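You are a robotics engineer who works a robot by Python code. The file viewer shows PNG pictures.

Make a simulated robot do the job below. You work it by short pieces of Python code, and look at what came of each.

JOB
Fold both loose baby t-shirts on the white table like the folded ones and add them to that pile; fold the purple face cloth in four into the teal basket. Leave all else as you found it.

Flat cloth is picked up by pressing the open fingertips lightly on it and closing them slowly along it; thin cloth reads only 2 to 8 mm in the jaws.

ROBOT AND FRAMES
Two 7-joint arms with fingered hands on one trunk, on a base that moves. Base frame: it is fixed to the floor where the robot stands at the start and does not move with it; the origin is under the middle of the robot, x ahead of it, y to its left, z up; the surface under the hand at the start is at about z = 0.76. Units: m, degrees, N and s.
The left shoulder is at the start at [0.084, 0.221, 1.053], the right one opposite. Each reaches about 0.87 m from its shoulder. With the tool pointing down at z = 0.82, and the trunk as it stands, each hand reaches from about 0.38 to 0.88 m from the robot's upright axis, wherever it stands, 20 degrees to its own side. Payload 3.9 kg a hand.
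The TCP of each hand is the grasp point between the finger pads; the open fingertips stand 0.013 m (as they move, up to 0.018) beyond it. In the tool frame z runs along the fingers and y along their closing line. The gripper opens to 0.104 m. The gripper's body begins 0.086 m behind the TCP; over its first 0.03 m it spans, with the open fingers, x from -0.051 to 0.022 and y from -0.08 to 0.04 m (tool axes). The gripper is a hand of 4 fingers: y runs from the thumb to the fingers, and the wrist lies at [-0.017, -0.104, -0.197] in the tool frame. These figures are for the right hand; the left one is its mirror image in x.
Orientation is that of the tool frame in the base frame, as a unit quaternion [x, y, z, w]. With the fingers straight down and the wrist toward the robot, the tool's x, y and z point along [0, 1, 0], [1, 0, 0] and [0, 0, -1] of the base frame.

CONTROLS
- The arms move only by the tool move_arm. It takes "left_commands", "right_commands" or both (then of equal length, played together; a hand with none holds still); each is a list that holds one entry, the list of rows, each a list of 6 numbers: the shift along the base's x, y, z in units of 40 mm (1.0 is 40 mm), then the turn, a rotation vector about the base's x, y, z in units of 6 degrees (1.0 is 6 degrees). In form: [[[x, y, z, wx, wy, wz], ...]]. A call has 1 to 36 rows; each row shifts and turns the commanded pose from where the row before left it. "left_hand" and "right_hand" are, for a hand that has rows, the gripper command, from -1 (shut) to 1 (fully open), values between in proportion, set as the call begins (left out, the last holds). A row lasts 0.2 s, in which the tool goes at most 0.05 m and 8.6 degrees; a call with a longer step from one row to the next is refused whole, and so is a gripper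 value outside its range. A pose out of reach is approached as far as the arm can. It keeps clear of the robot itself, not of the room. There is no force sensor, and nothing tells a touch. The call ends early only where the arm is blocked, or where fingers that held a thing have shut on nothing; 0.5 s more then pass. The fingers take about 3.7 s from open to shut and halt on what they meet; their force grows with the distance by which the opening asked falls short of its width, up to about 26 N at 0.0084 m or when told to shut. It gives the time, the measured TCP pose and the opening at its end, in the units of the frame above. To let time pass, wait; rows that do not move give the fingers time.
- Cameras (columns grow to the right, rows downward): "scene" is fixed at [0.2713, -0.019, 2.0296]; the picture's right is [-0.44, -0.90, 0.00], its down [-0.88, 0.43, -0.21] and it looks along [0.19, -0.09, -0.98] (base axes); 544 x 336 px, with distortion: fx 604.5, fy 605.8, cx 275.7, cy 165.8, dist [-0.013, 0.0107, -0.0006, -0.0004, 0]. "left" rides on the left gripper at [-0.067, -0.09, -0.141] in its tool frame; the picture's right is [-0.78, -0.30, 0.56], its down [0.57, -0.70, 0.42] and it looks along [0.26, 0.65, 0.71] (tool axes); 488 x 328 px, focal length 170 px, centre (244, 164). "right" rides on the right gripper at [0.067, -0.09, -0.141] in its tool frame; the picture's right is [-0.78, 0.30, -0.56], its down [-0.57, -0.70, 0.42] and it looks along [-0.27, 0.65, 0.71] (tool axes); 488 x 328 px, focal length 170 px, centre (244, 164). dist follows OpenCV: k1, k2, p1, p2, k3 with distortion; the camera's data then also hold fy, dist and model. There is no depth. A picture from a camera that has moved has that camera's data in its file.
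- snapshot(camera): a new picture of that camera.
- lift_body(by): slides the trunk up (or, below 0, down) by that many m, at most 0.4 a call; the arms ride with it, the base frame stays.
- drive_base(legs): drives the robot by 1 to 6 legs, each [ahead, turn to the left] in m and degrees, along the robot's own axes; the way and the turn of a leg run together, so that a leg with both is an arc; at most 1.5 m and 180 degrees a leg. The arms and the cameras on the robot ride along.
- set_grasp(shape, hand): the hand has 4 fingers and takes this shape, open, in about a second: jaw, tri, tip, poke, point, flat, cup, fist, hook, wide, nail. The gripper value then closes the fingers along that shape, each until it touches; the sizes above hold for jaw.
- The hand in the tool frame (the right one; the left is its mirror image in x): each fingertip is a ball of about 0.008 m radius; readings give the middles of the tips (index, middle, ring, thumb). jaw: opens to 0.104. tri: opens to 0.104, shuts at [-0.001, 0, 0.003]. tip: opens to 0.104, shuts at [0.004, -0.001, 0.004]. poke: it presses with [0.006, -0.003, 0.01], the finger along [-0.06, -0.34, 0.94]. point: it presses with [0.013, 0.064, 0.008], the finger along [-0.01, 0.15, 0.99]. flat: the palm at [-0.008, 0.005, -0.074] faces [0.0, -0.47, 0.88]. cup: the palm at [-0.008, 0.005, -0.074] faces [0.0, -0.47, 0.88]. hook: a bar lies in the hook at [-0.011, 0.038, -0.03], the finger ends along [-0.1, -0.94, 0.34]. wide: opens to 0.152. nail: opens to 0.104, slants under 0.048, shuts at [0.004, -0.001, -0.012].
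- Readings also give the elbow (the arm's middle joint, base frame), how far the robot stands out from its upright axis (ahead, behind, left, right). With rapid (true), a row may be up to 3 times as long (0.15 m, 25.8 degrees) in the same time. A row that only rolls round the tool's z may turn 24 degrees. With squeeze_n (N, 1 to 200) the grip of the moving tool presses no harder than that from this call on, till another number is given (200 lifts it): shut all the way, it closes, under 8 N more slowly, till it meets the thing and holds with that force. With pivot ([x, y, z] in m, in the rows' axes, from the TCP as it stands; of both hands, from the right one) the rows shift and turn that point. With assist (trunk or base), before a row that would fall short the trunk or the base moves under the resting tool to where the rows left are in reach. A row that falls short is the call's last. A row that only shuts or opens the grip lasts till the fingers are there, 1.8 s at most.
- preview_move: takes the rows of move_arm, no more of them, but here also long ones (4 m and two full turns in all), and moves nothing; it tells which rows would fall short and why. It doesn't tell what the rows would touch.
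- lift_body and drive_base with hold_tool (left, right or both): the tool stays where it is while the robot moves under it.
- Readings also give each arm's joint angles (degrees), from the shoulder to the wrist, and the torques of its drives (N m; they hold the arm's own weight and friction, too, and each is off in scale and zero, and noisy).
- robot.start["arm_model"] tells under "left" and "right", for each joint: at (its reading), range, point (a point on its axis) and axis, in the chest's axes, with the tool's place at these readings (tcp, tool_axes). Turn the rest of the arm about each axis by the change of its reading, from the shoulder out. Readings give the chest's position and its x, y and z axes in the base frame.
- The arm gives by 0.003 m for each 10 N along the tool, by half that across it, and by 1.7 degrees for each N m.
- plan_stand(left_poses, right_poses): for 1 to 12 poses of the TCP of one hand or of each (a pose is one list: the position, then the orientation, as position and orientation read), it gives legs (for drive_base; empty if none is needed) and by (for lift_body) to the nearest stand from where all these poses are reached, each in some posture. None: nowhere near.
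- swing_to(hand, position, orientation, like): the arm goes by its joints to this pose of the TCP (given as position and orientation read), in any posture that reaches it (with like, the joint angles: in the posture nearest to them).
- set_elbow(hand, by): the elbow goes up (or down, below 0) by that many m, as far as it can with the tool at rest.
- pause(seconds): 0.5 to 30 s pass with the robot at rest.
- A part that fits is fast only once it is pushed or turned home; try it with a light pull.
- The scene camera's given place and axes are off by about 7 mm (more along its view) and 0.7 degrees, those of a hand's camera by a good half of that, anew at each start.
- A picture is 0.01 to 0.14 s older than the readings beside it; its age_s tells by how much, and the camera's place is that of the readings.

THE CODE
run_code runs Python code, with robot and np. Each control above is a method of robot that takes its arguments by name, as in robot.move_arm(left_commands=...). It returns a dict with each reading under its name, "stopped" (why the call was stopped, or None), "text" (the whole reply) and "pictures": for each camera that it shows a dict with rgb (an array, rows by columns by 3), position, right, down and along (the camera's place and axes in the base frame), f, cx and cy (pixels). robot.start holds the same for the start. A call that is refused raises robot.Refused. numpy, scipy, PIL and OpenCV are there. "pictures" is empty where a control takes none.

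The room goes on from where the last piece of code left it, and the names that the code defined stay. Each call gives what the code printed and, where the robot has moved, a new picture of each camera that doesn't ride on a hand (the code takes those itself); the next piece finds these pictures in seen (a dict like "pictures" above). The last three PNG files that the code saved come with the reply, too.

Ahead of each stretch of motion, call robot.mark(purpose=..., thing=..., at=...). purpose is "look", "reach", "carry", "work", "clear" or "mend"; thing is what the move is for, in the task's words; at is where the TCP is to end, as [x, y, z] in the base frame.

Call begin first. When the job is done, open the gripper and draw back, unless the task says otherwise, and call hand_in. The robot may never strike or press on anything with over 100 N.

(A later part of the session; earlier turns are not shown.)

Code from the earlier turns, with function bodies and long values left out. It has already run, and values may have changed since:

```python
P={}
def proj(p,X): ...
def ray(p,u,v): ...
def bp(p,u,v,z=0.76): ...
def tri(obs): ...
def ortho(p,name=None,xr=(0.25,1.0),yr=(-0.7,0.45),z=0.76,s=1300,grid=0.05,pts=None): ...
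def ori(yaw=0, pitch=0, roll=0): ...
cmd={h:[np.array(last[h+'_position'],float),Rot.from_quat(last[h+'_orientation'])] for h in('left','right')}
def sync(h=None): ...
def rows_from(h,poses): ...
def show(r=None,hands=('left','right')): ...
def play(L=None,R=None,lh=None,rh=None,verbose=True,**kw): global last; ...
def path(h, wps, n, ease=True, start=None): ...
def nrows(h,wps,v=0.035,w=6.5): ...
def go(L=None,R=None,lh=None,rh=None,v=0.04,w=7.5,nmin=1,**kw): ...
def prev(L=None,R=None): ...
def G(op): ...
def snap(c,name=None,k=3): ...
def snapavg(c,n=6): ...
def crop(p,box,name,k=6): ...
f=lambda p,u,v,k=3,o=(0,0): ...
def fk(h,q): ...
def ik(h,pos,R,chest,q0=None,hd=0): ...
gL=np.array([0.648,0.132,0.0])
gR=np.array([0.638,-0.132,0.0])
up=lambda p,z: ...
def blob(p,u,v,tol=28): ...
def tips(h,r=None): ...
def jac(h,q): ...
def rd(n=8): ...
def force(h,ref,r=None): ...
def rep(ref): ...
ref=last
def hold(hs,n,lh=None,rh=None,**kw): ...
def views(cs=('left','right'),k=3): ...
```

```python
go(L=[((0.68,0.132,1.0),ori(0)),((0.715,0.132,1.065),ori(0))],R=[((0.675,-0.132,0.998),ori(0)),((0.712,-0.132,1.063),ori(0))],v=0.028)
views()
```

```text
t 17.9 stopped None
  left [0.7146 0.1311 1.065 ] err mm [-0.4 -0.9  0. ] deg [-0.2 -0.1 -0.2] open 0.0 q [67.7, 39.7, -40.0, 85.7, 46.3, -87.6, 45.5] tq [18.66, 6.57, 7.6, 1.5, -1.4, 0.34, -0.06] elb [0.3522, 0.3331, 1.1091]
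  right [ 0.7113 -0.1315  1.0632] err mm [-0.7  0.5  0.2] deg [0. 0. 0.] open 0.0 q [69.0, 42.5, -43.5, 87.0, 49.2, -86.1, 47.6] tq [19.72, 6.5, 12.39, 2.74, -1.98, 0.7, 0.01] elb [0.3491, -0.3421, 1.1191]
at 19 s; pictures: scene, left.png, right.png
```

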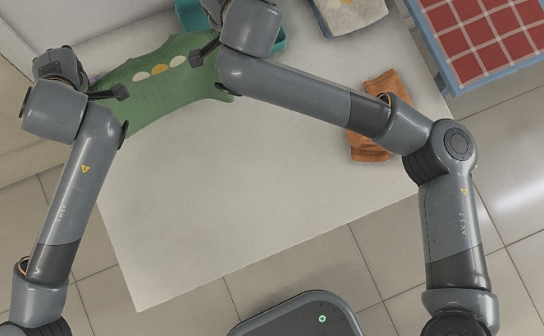

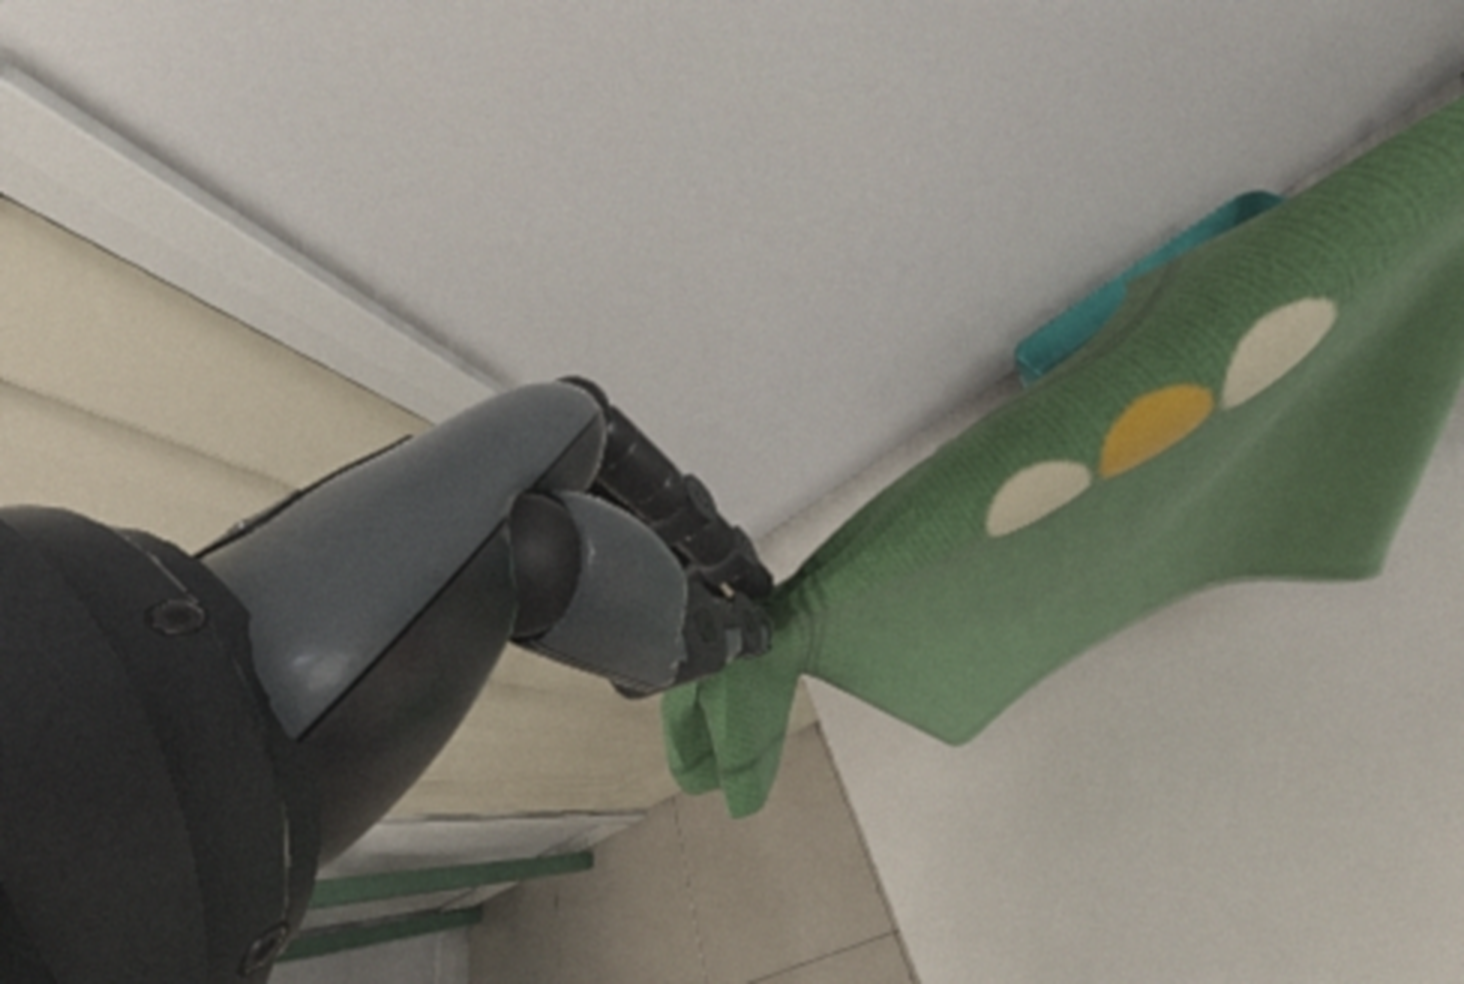

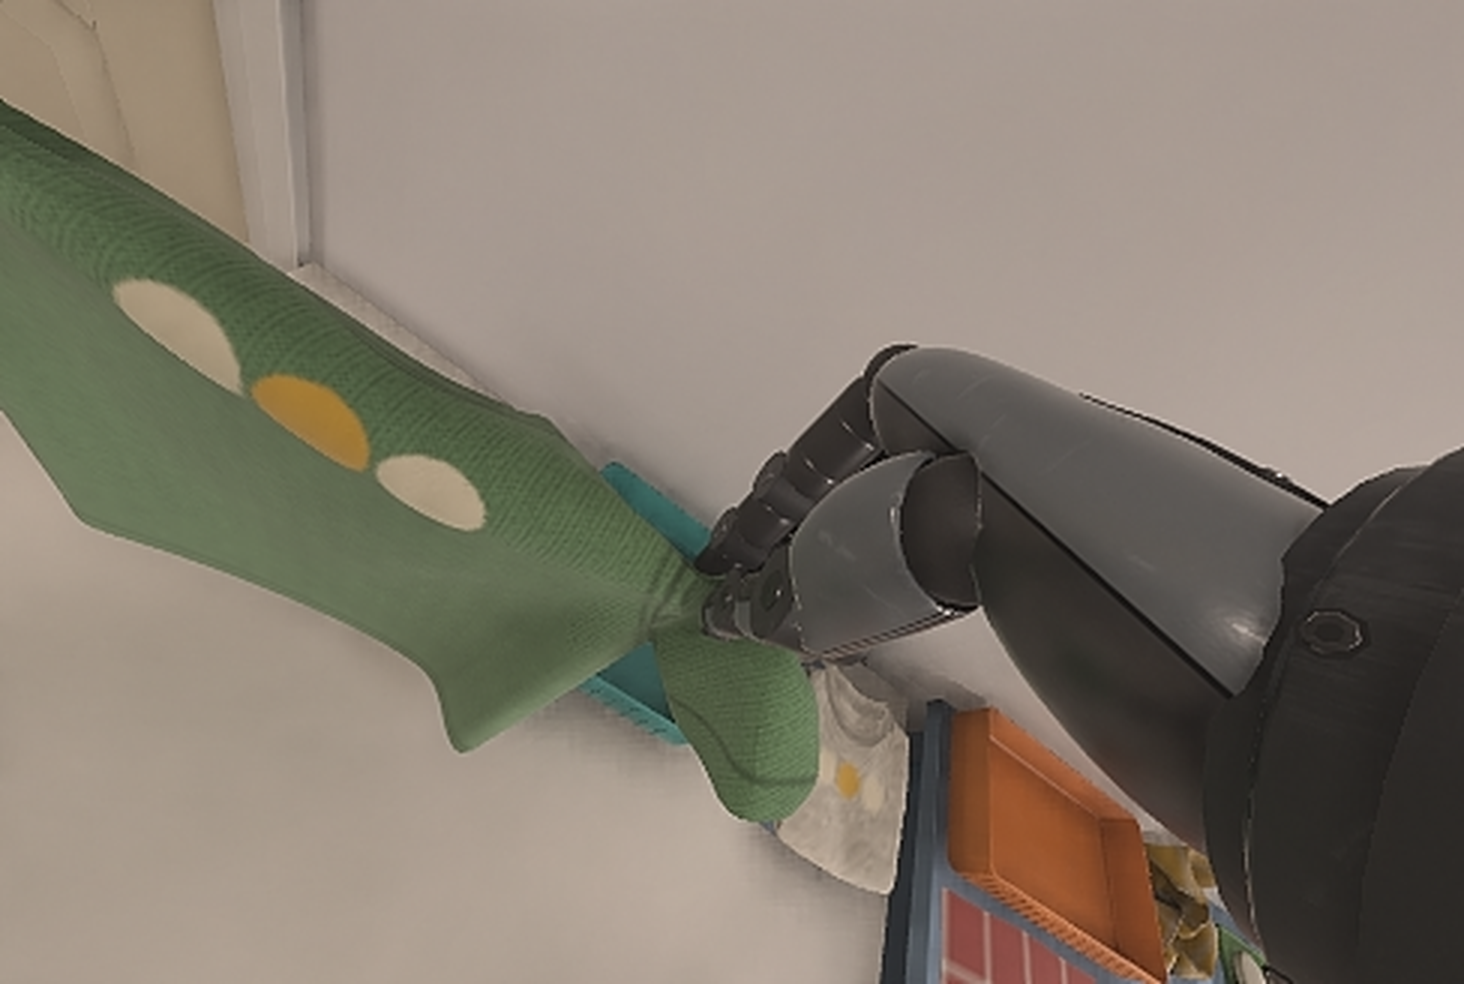

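```python
a,b=P['left'],P['right']
print(tri([f(a,958,745),f(b,82,518)])); print(tri([f(a,1380,577),f(b,462,752)]))
print('mid',tri([f(a,1215,585),f(b,425,672)]))
s=seen['scene']; crop(s,(60,0,300,160),'z1.png',6)
```

```text
(array([0.68736827, 0.1354238 , 0.79005785]), [array([-0.3, -0.7]), array([-0.8,  0.6])])
(array([ 0.66785088, -0.11310018,  0.78917193]), [array([0.7, 0.5]), array([ 0.3, -0.6])])
mid (array([ 0.70657748, -0.06345124,  0.75450876]), [array([0.7, 0.6]), array([ 0.5, -0.7])])
at 19 s; pictures: z1.png
```

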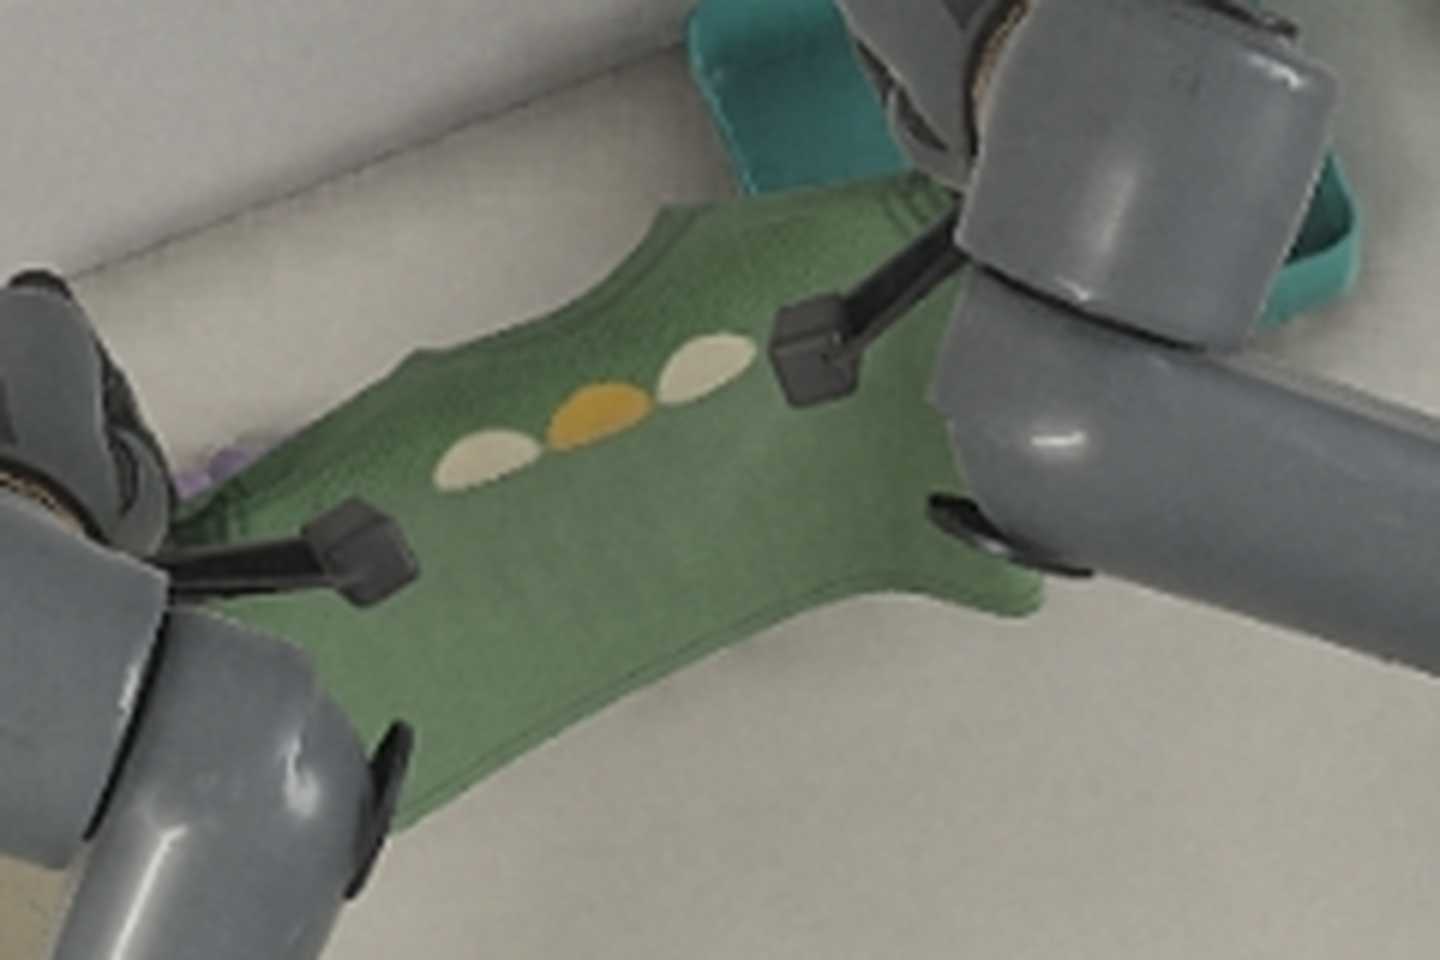

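```python
W=[(0.735,1.036),(0.685,1.02),(0.615,0.965),(0.54,0.885),(0.485,0.815)]
Lw=[((x,0.133,z),ori(0)) for x,z in W]; Rw=[((x-0.006,-0.133,z-0.002),ori(0)) for x,z in W]
go(L=Lw,R=Rw,v=0.024)
views()
```

```text
t 24.0 stopped None
  left [0.4843 0.1324 0.8157] err mm [-0.7 -0.6  0.7] deg [0.  0.2 0.1] open 0.0 q [21.6, 54.3, -52.5, 130.4, 13.9, -78.9, 70.8] tq [9.81, 5.64, 6.37, 3.43, -1.36, 0.03, -0.14] elb [0.1851, 0.4371, 0.9842]
  right [ 0.4791 -0.1322  0.8137] err mm [0.1 0.8 0.7] deg [0.  0.  0.1] open 0.0 q [23.6, 57.2, -55.7, 131.4, 14.2, -77.5, 74.0] tq [10.74, 4.58, 10.43, 5.38, -1.87, 0.1, -0.06] elb [0.189, -0.4439, 0.997]
at 24 s; pictures: scene, left.png, right.png
```

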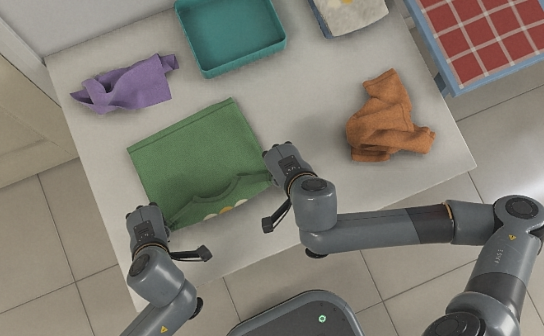

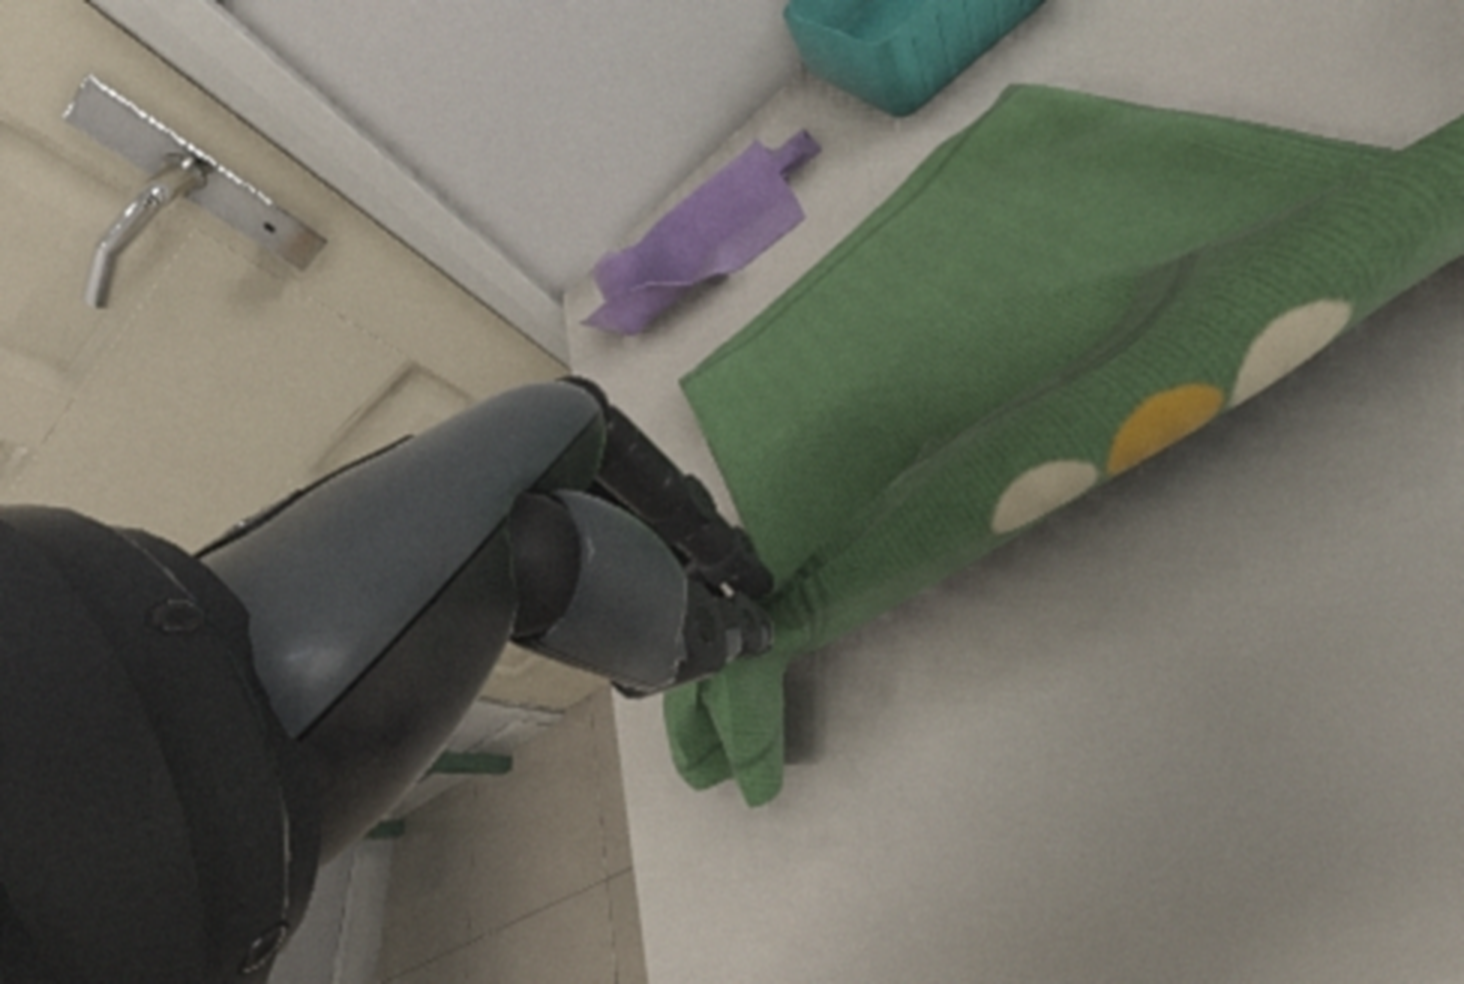

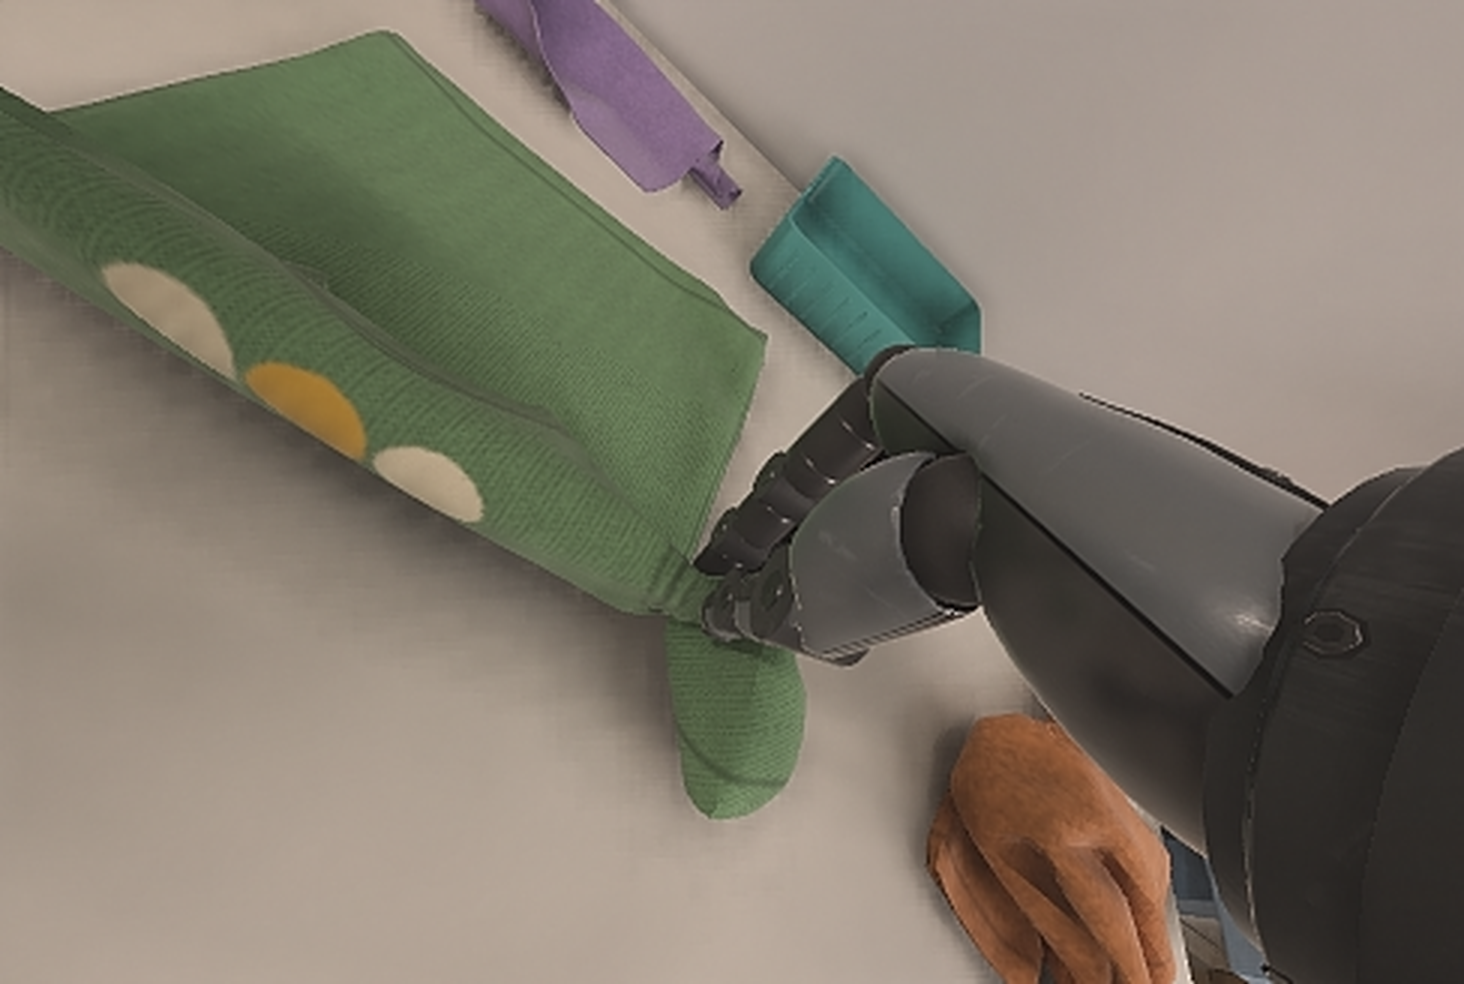

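```python
s=snapavg('scene'); ortho(s,'o_s.png',xr=(0.3,0.8),yr=(-0.3,0.3),s=2000)
ortho(P['left'],'left.png',xr=(0.3,0.8),yr=(-0.3,0.3),s=1500);ortho(P['right'],'right.png',xr=(0.3,0.8),yr=(-0.3,0.3),s=1500)
```

```text
at 24 s; pictures: o_s.png, left.png, right.png
```

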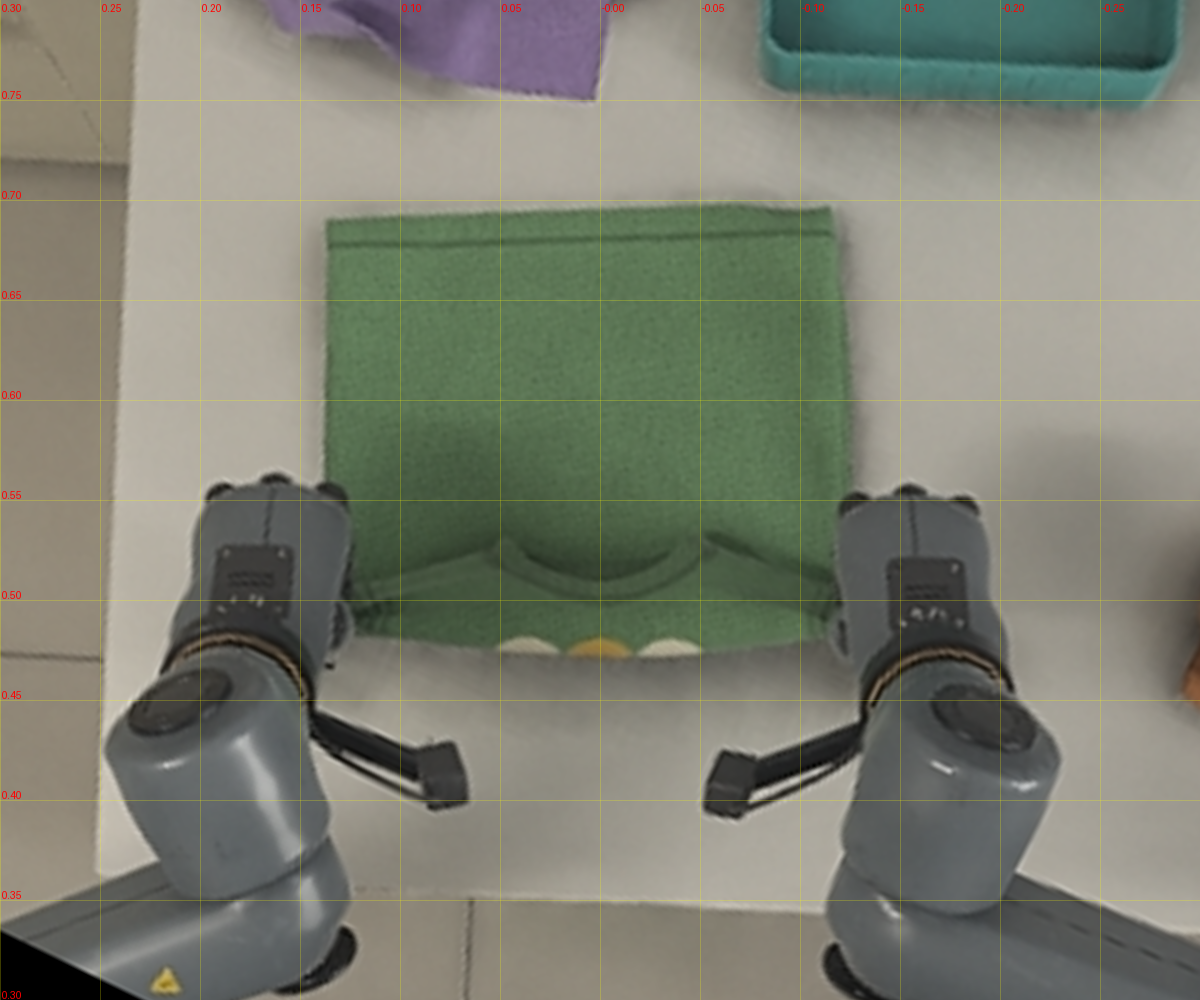

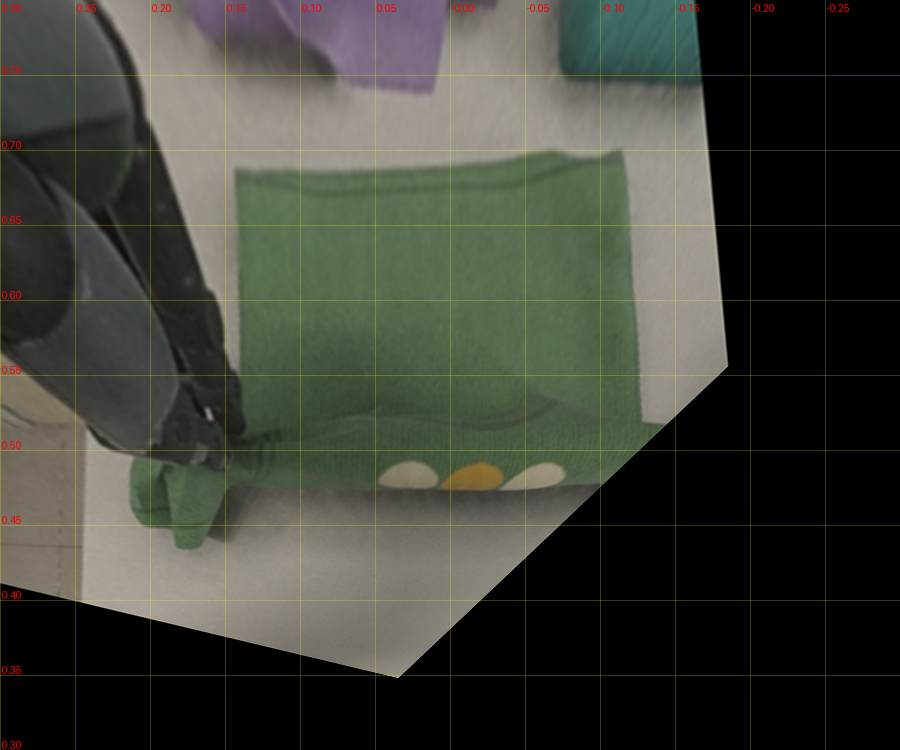

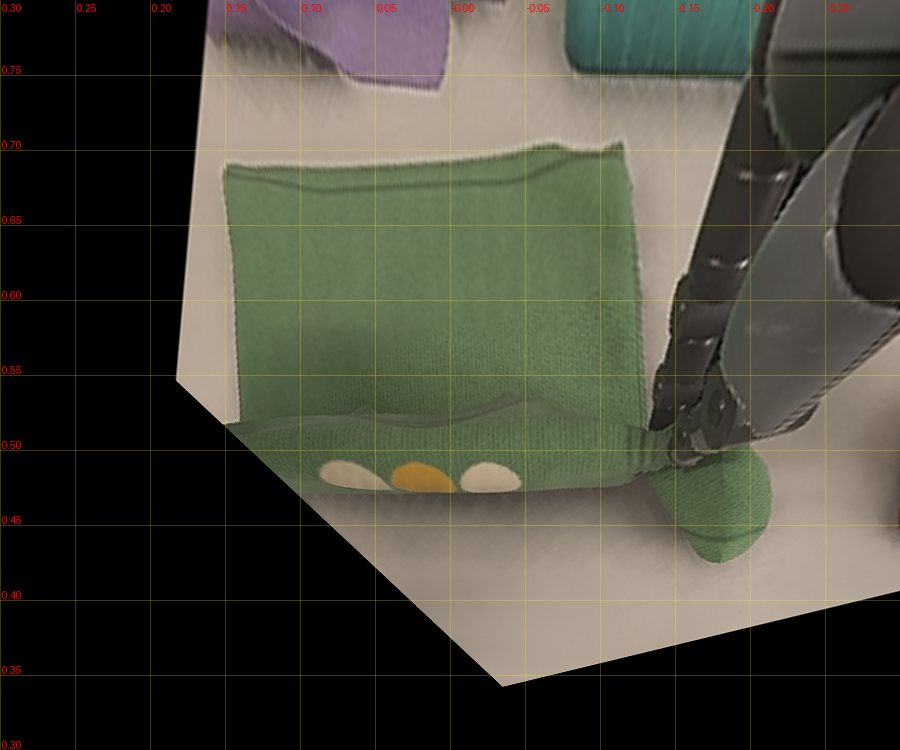

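```python
Lw=[((0.455,0.133,0.812),ori(0,25)),((0.432,0.133,0.792),ori(0,48))]
Rw=[((0.451,-0.133,0.810),ori(0,25)),((0.430,-0.133,0.790),ori(0,48))]
n=10
r=prev(path('left',Lw,n),path('right',Rw,n))
```

```text
every row is in reach
left fingertips at the last pose, as now bent (base frame): [[0.439, 0.126, 0.793], [0.437, 0.144, 0.793], [0.432, 0.162, 0.793], [0.428, 0.134, 0.782]]
right fingertips at the last pose, as now bent (base frame): [[0.436, -0.126, 0.79], [0.438, -0.144, 0.793], [0.43, -0.162, 0.791], [0.427, -0.135, 0.782]]
at 24 s; pictures: scene
```

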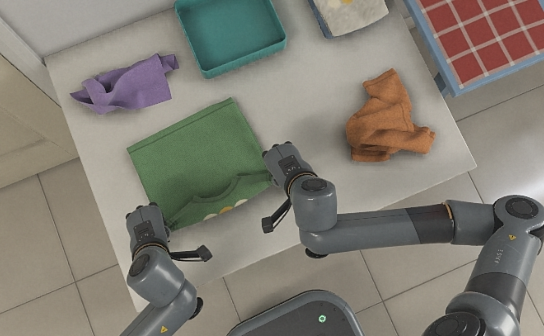

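```python
play(path('left',Lw,n),path('right',Rw,n)); views()
```

```text
t 26.6 stopped None
  left [0.4322 0.1321 0.7923] err mm [ 0.2 -0.9  0.3] deg [-0.1  0.  -0. ] open 0.0 q [-1.2, 54.3, -64.8, 115.9, -74.8, -65.5, 114.6] tq [4.87, 4.59, 3.47, 4.84, -0.81, -0.79, -0.07] elb [0.0769, 0.4422, 0.957]
  right [ 0.4296 -0.1329  0.79  ] err mm [-0.4  0.1  0. ] deg [-0.1 -0.1 -0.1] open 0.0 q [2.6, 56.0, -69.5, 115.9, -73.4, -69.0, 116.0] tq [4.73, 5.16, 6.09, 7.12, -1.11, -1.01, 0.01] elb [0.093, -0.447, 0.9631]
at 27 s; pictures: scene, left.png, right.png
```

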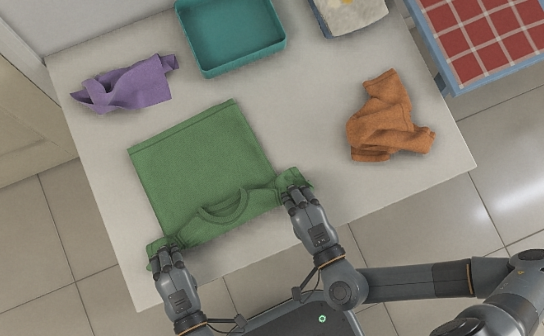

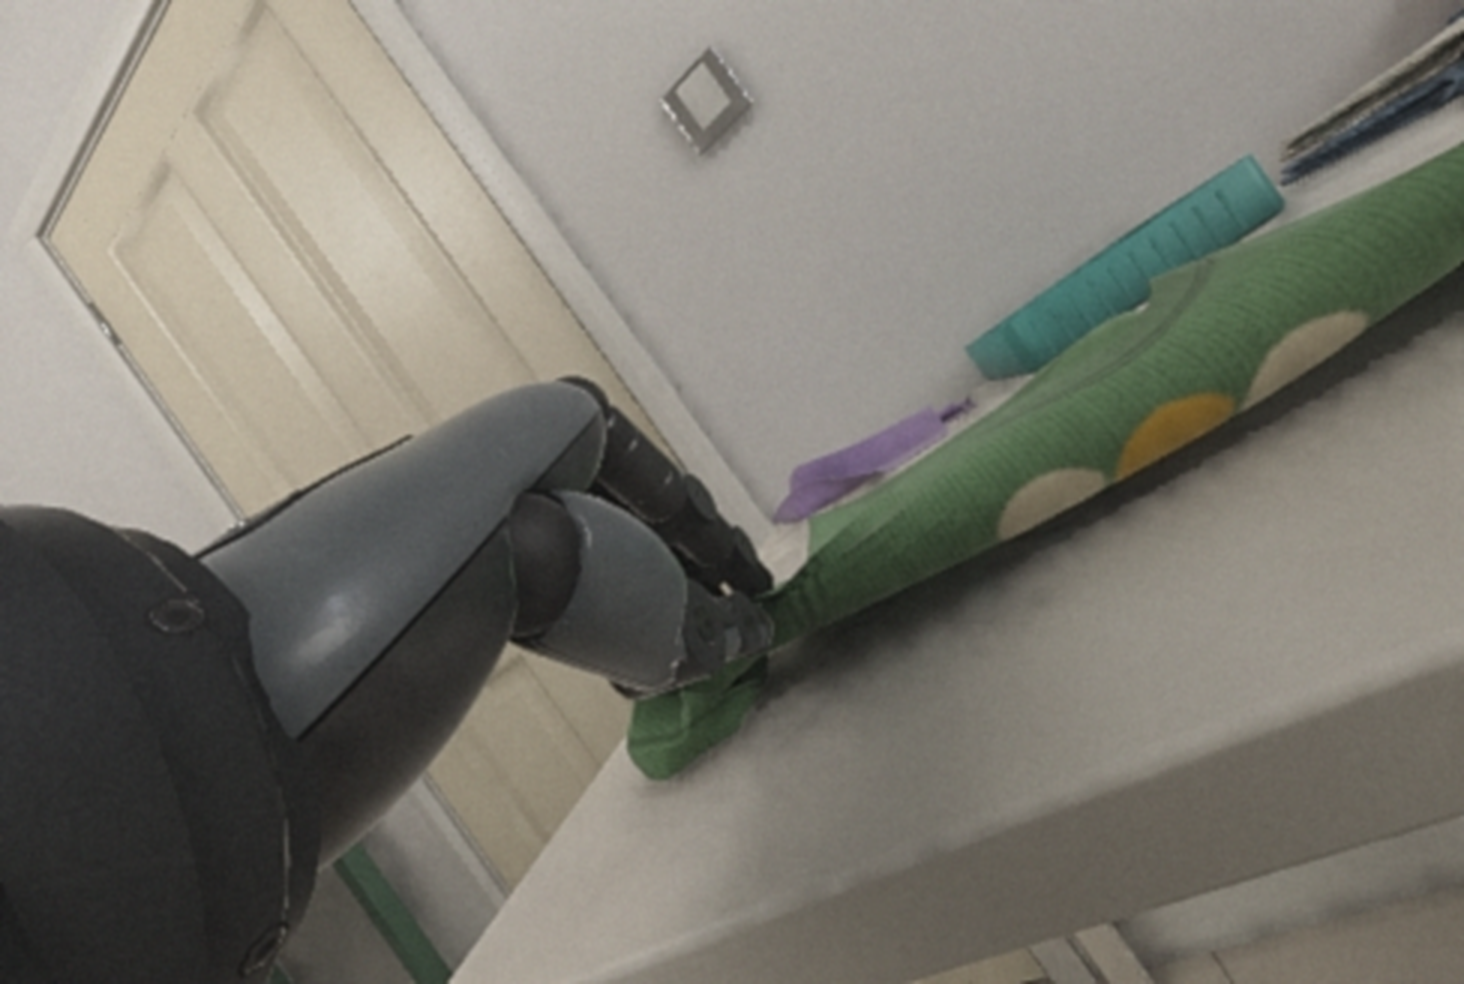

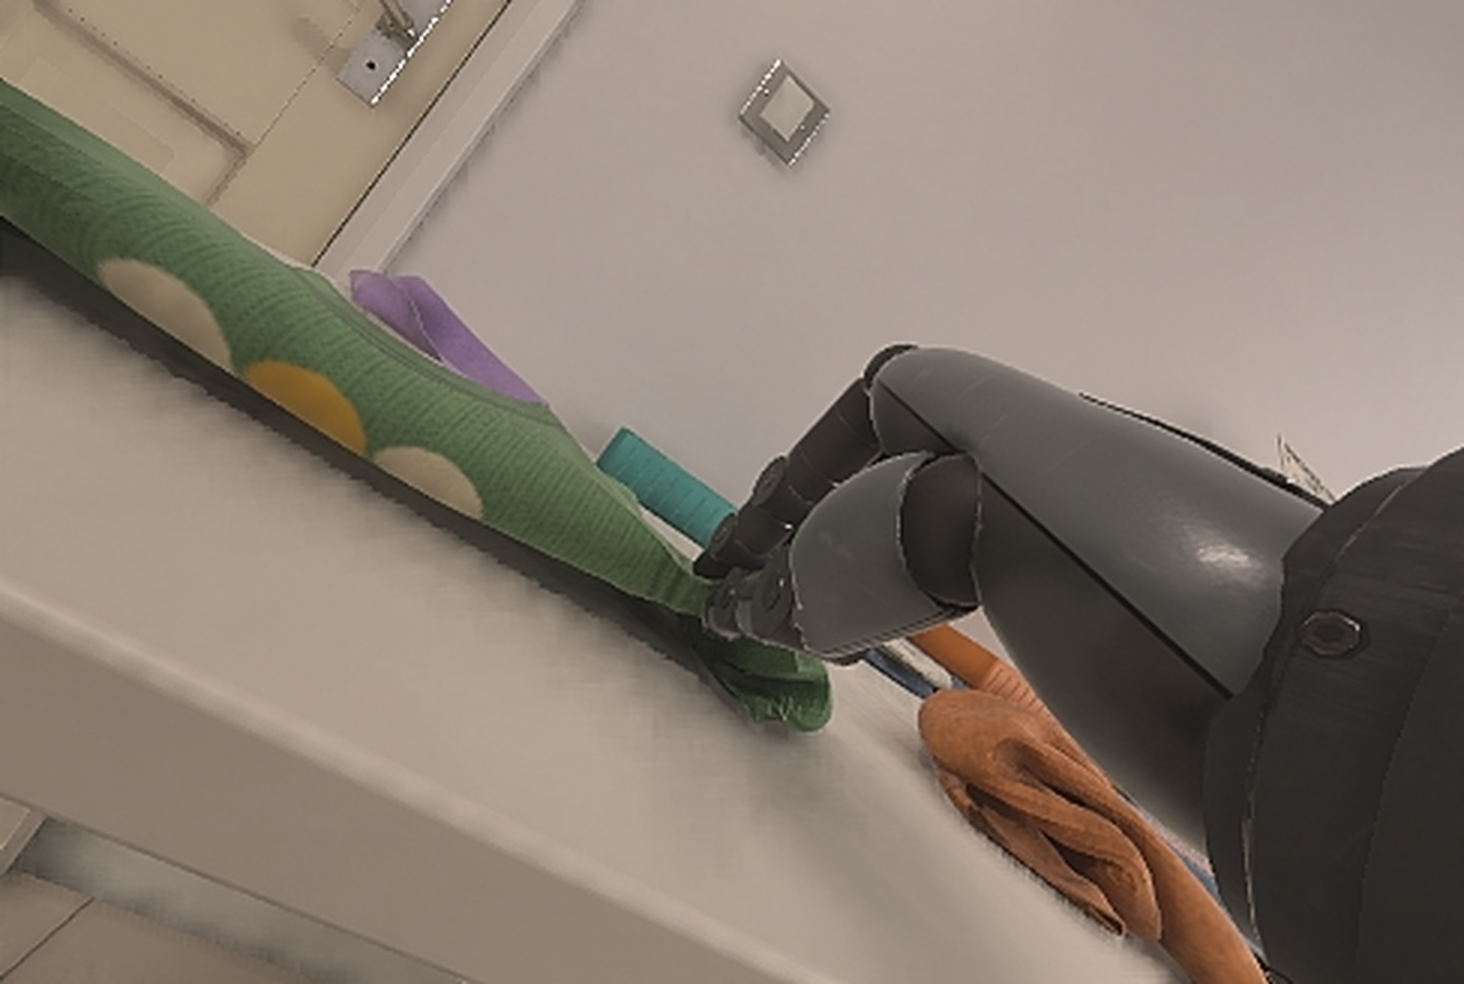

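```python
crop(snapavg('scene'),(120,140,340,300),'z0.png',6)
robot.mark(purpose='clear',thing='green t-shirt',at=[0.40,0.15,0.87])
hold('lr',1,G(0.03),G(0.03))
crop(snapavg('scene'),(120,140,340,300),'z1.png',6)
Lw=[((0.405,0.133,0.80),ori(0,48)),((0.39,0.14,0.83),ori(0,42))]
Rw=[((0.403,-0.133,0.798),ori(0,48)),((0.39,-0.14,0.83),ori(0,42))]
go(L=Lw,R=Rw,v=0.02)
crop(snapavg('scene'),(120,140,340,300),'z2.png',6)
```

```text
t 28.1 stopped None
  left [0.4323 0.1325 0.7925] err mm [ 0.3 -0.5  0.5] deg [ 0.   0.1 -0.1] open 0.0302 q [-1.2, 54.4, -64.8, 116.0, -74.7, -65.5, 114.6] tq [4.23, 3.67, 3.03, 5.15, -0.86, -0.53, -0.03] elb [0.0769, 0.4422, 0.957]
  right [ 0.4298 -0.1334  0.7901] err mm [-0.2 -0.4  0.1] deg [-0.1  0.  -0. ] open 0.0304 q [2.6, 56.0, -69.5, 116.0, -73.2, -68.9, 115.9] tq [5.25, 3.77, 5.76, 7.78, -1.22, -0.54, 0.03] elb [0.093, -0.4471, 0.964]
t 29.3 stopped None
  left [0.3896 0.1399 0.831 ] err mm [-0.4 -0.1  1. ] deg [-0.1 -0.3 -0.1] open 0.0302 q [-6.5, 62.1, -64.7, 130.9, -68.8, -67.8, 106.7] tq [2.98, 4.25, 2.88, 5.34, -1.14, -0.46, 0.03] elb [0.0548, 0.4661, 0.988]
  right [ 0.3894 -0.14    0.8304] err mm [-0.6  0.   0.4] deg [-0.1  0.   0. ] open 0.0308 q [-2.7, 63.5, -68.4, 131.3, -67.3, -70.4, 107.5] tq [3.41, 4.92, 5.21, 8.32, -1.62, -0.42, 0.06] elb [0.069, -0.47, 0.993]
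at 29 s; pictures: scene, z0.png, z1.png, z2.png
```

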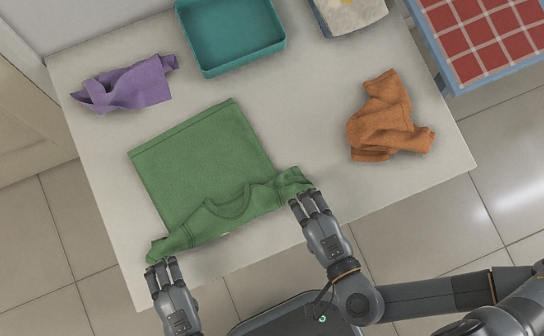

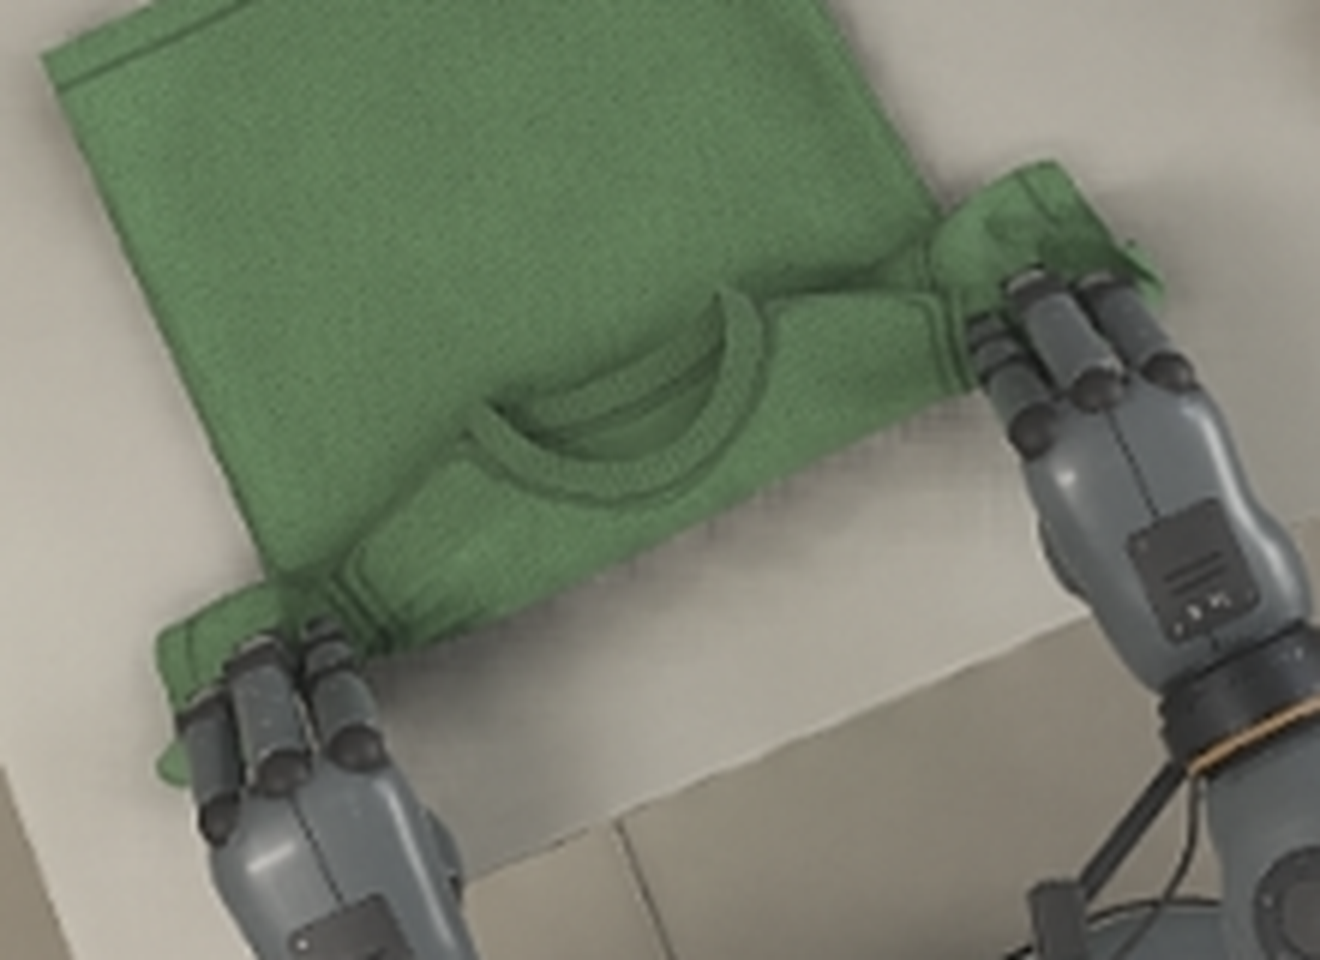

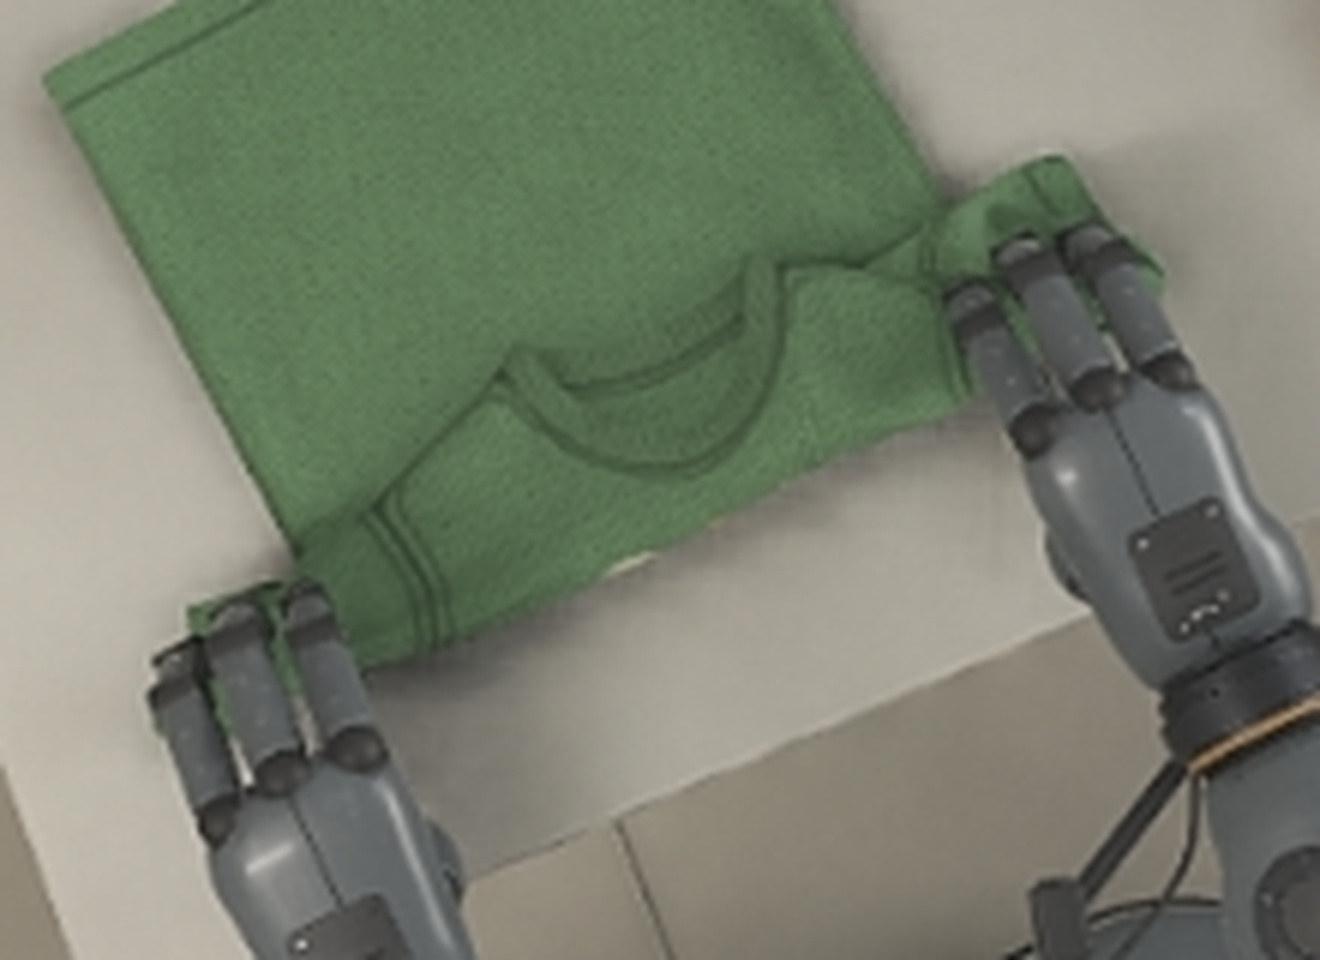

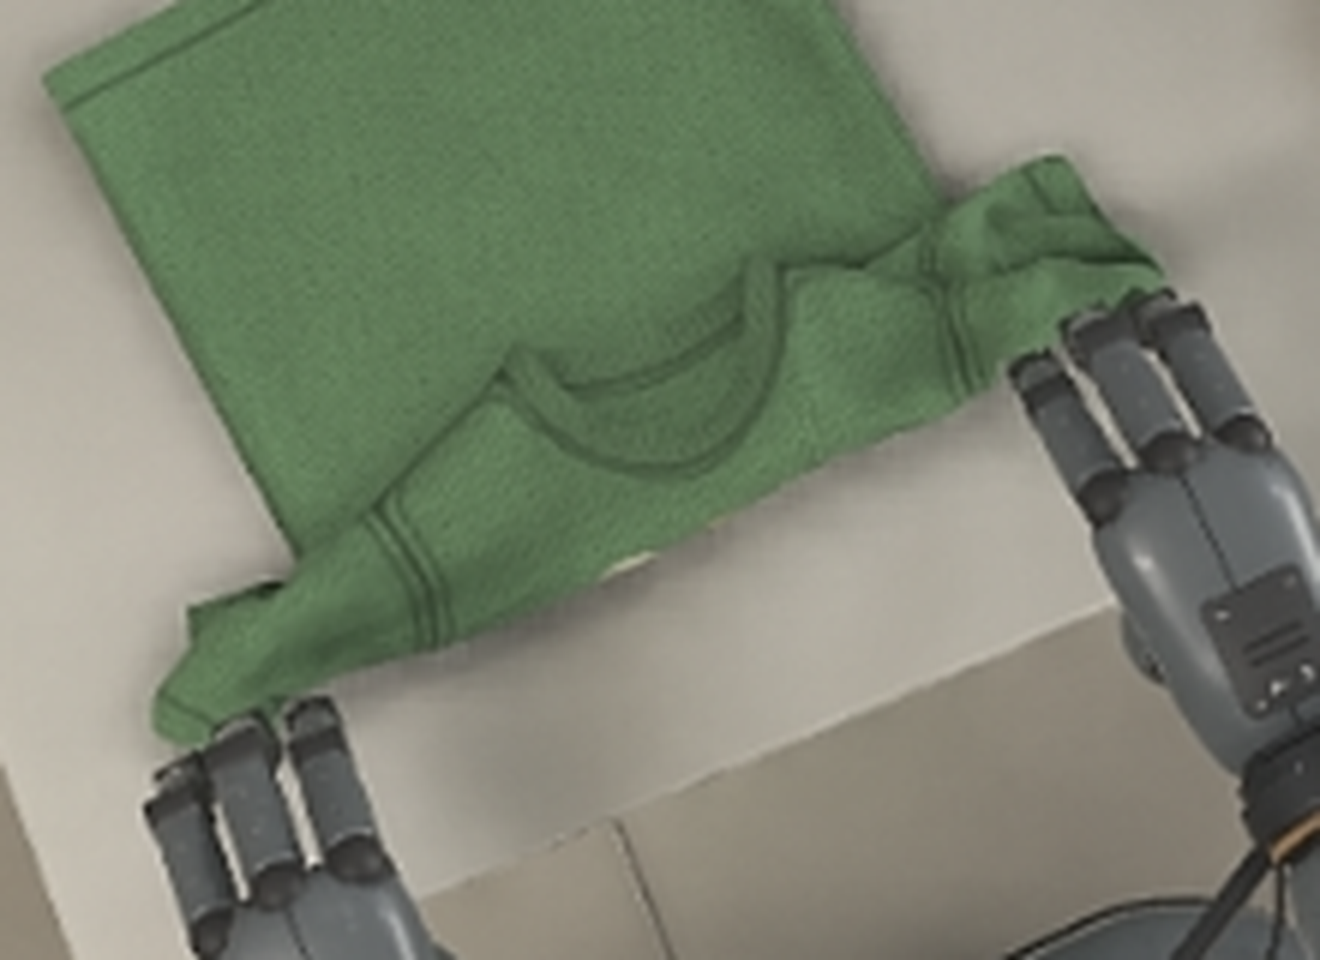

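```python
s=snapavg('scene'); ortho(s,'o_s.png',xr=(0.3,0.75),yr=(-0.27,0.27),s=2600,z=0.765)
views()
```

```text
at 29 s; pictures: o_s.png, left.png, right.png
```

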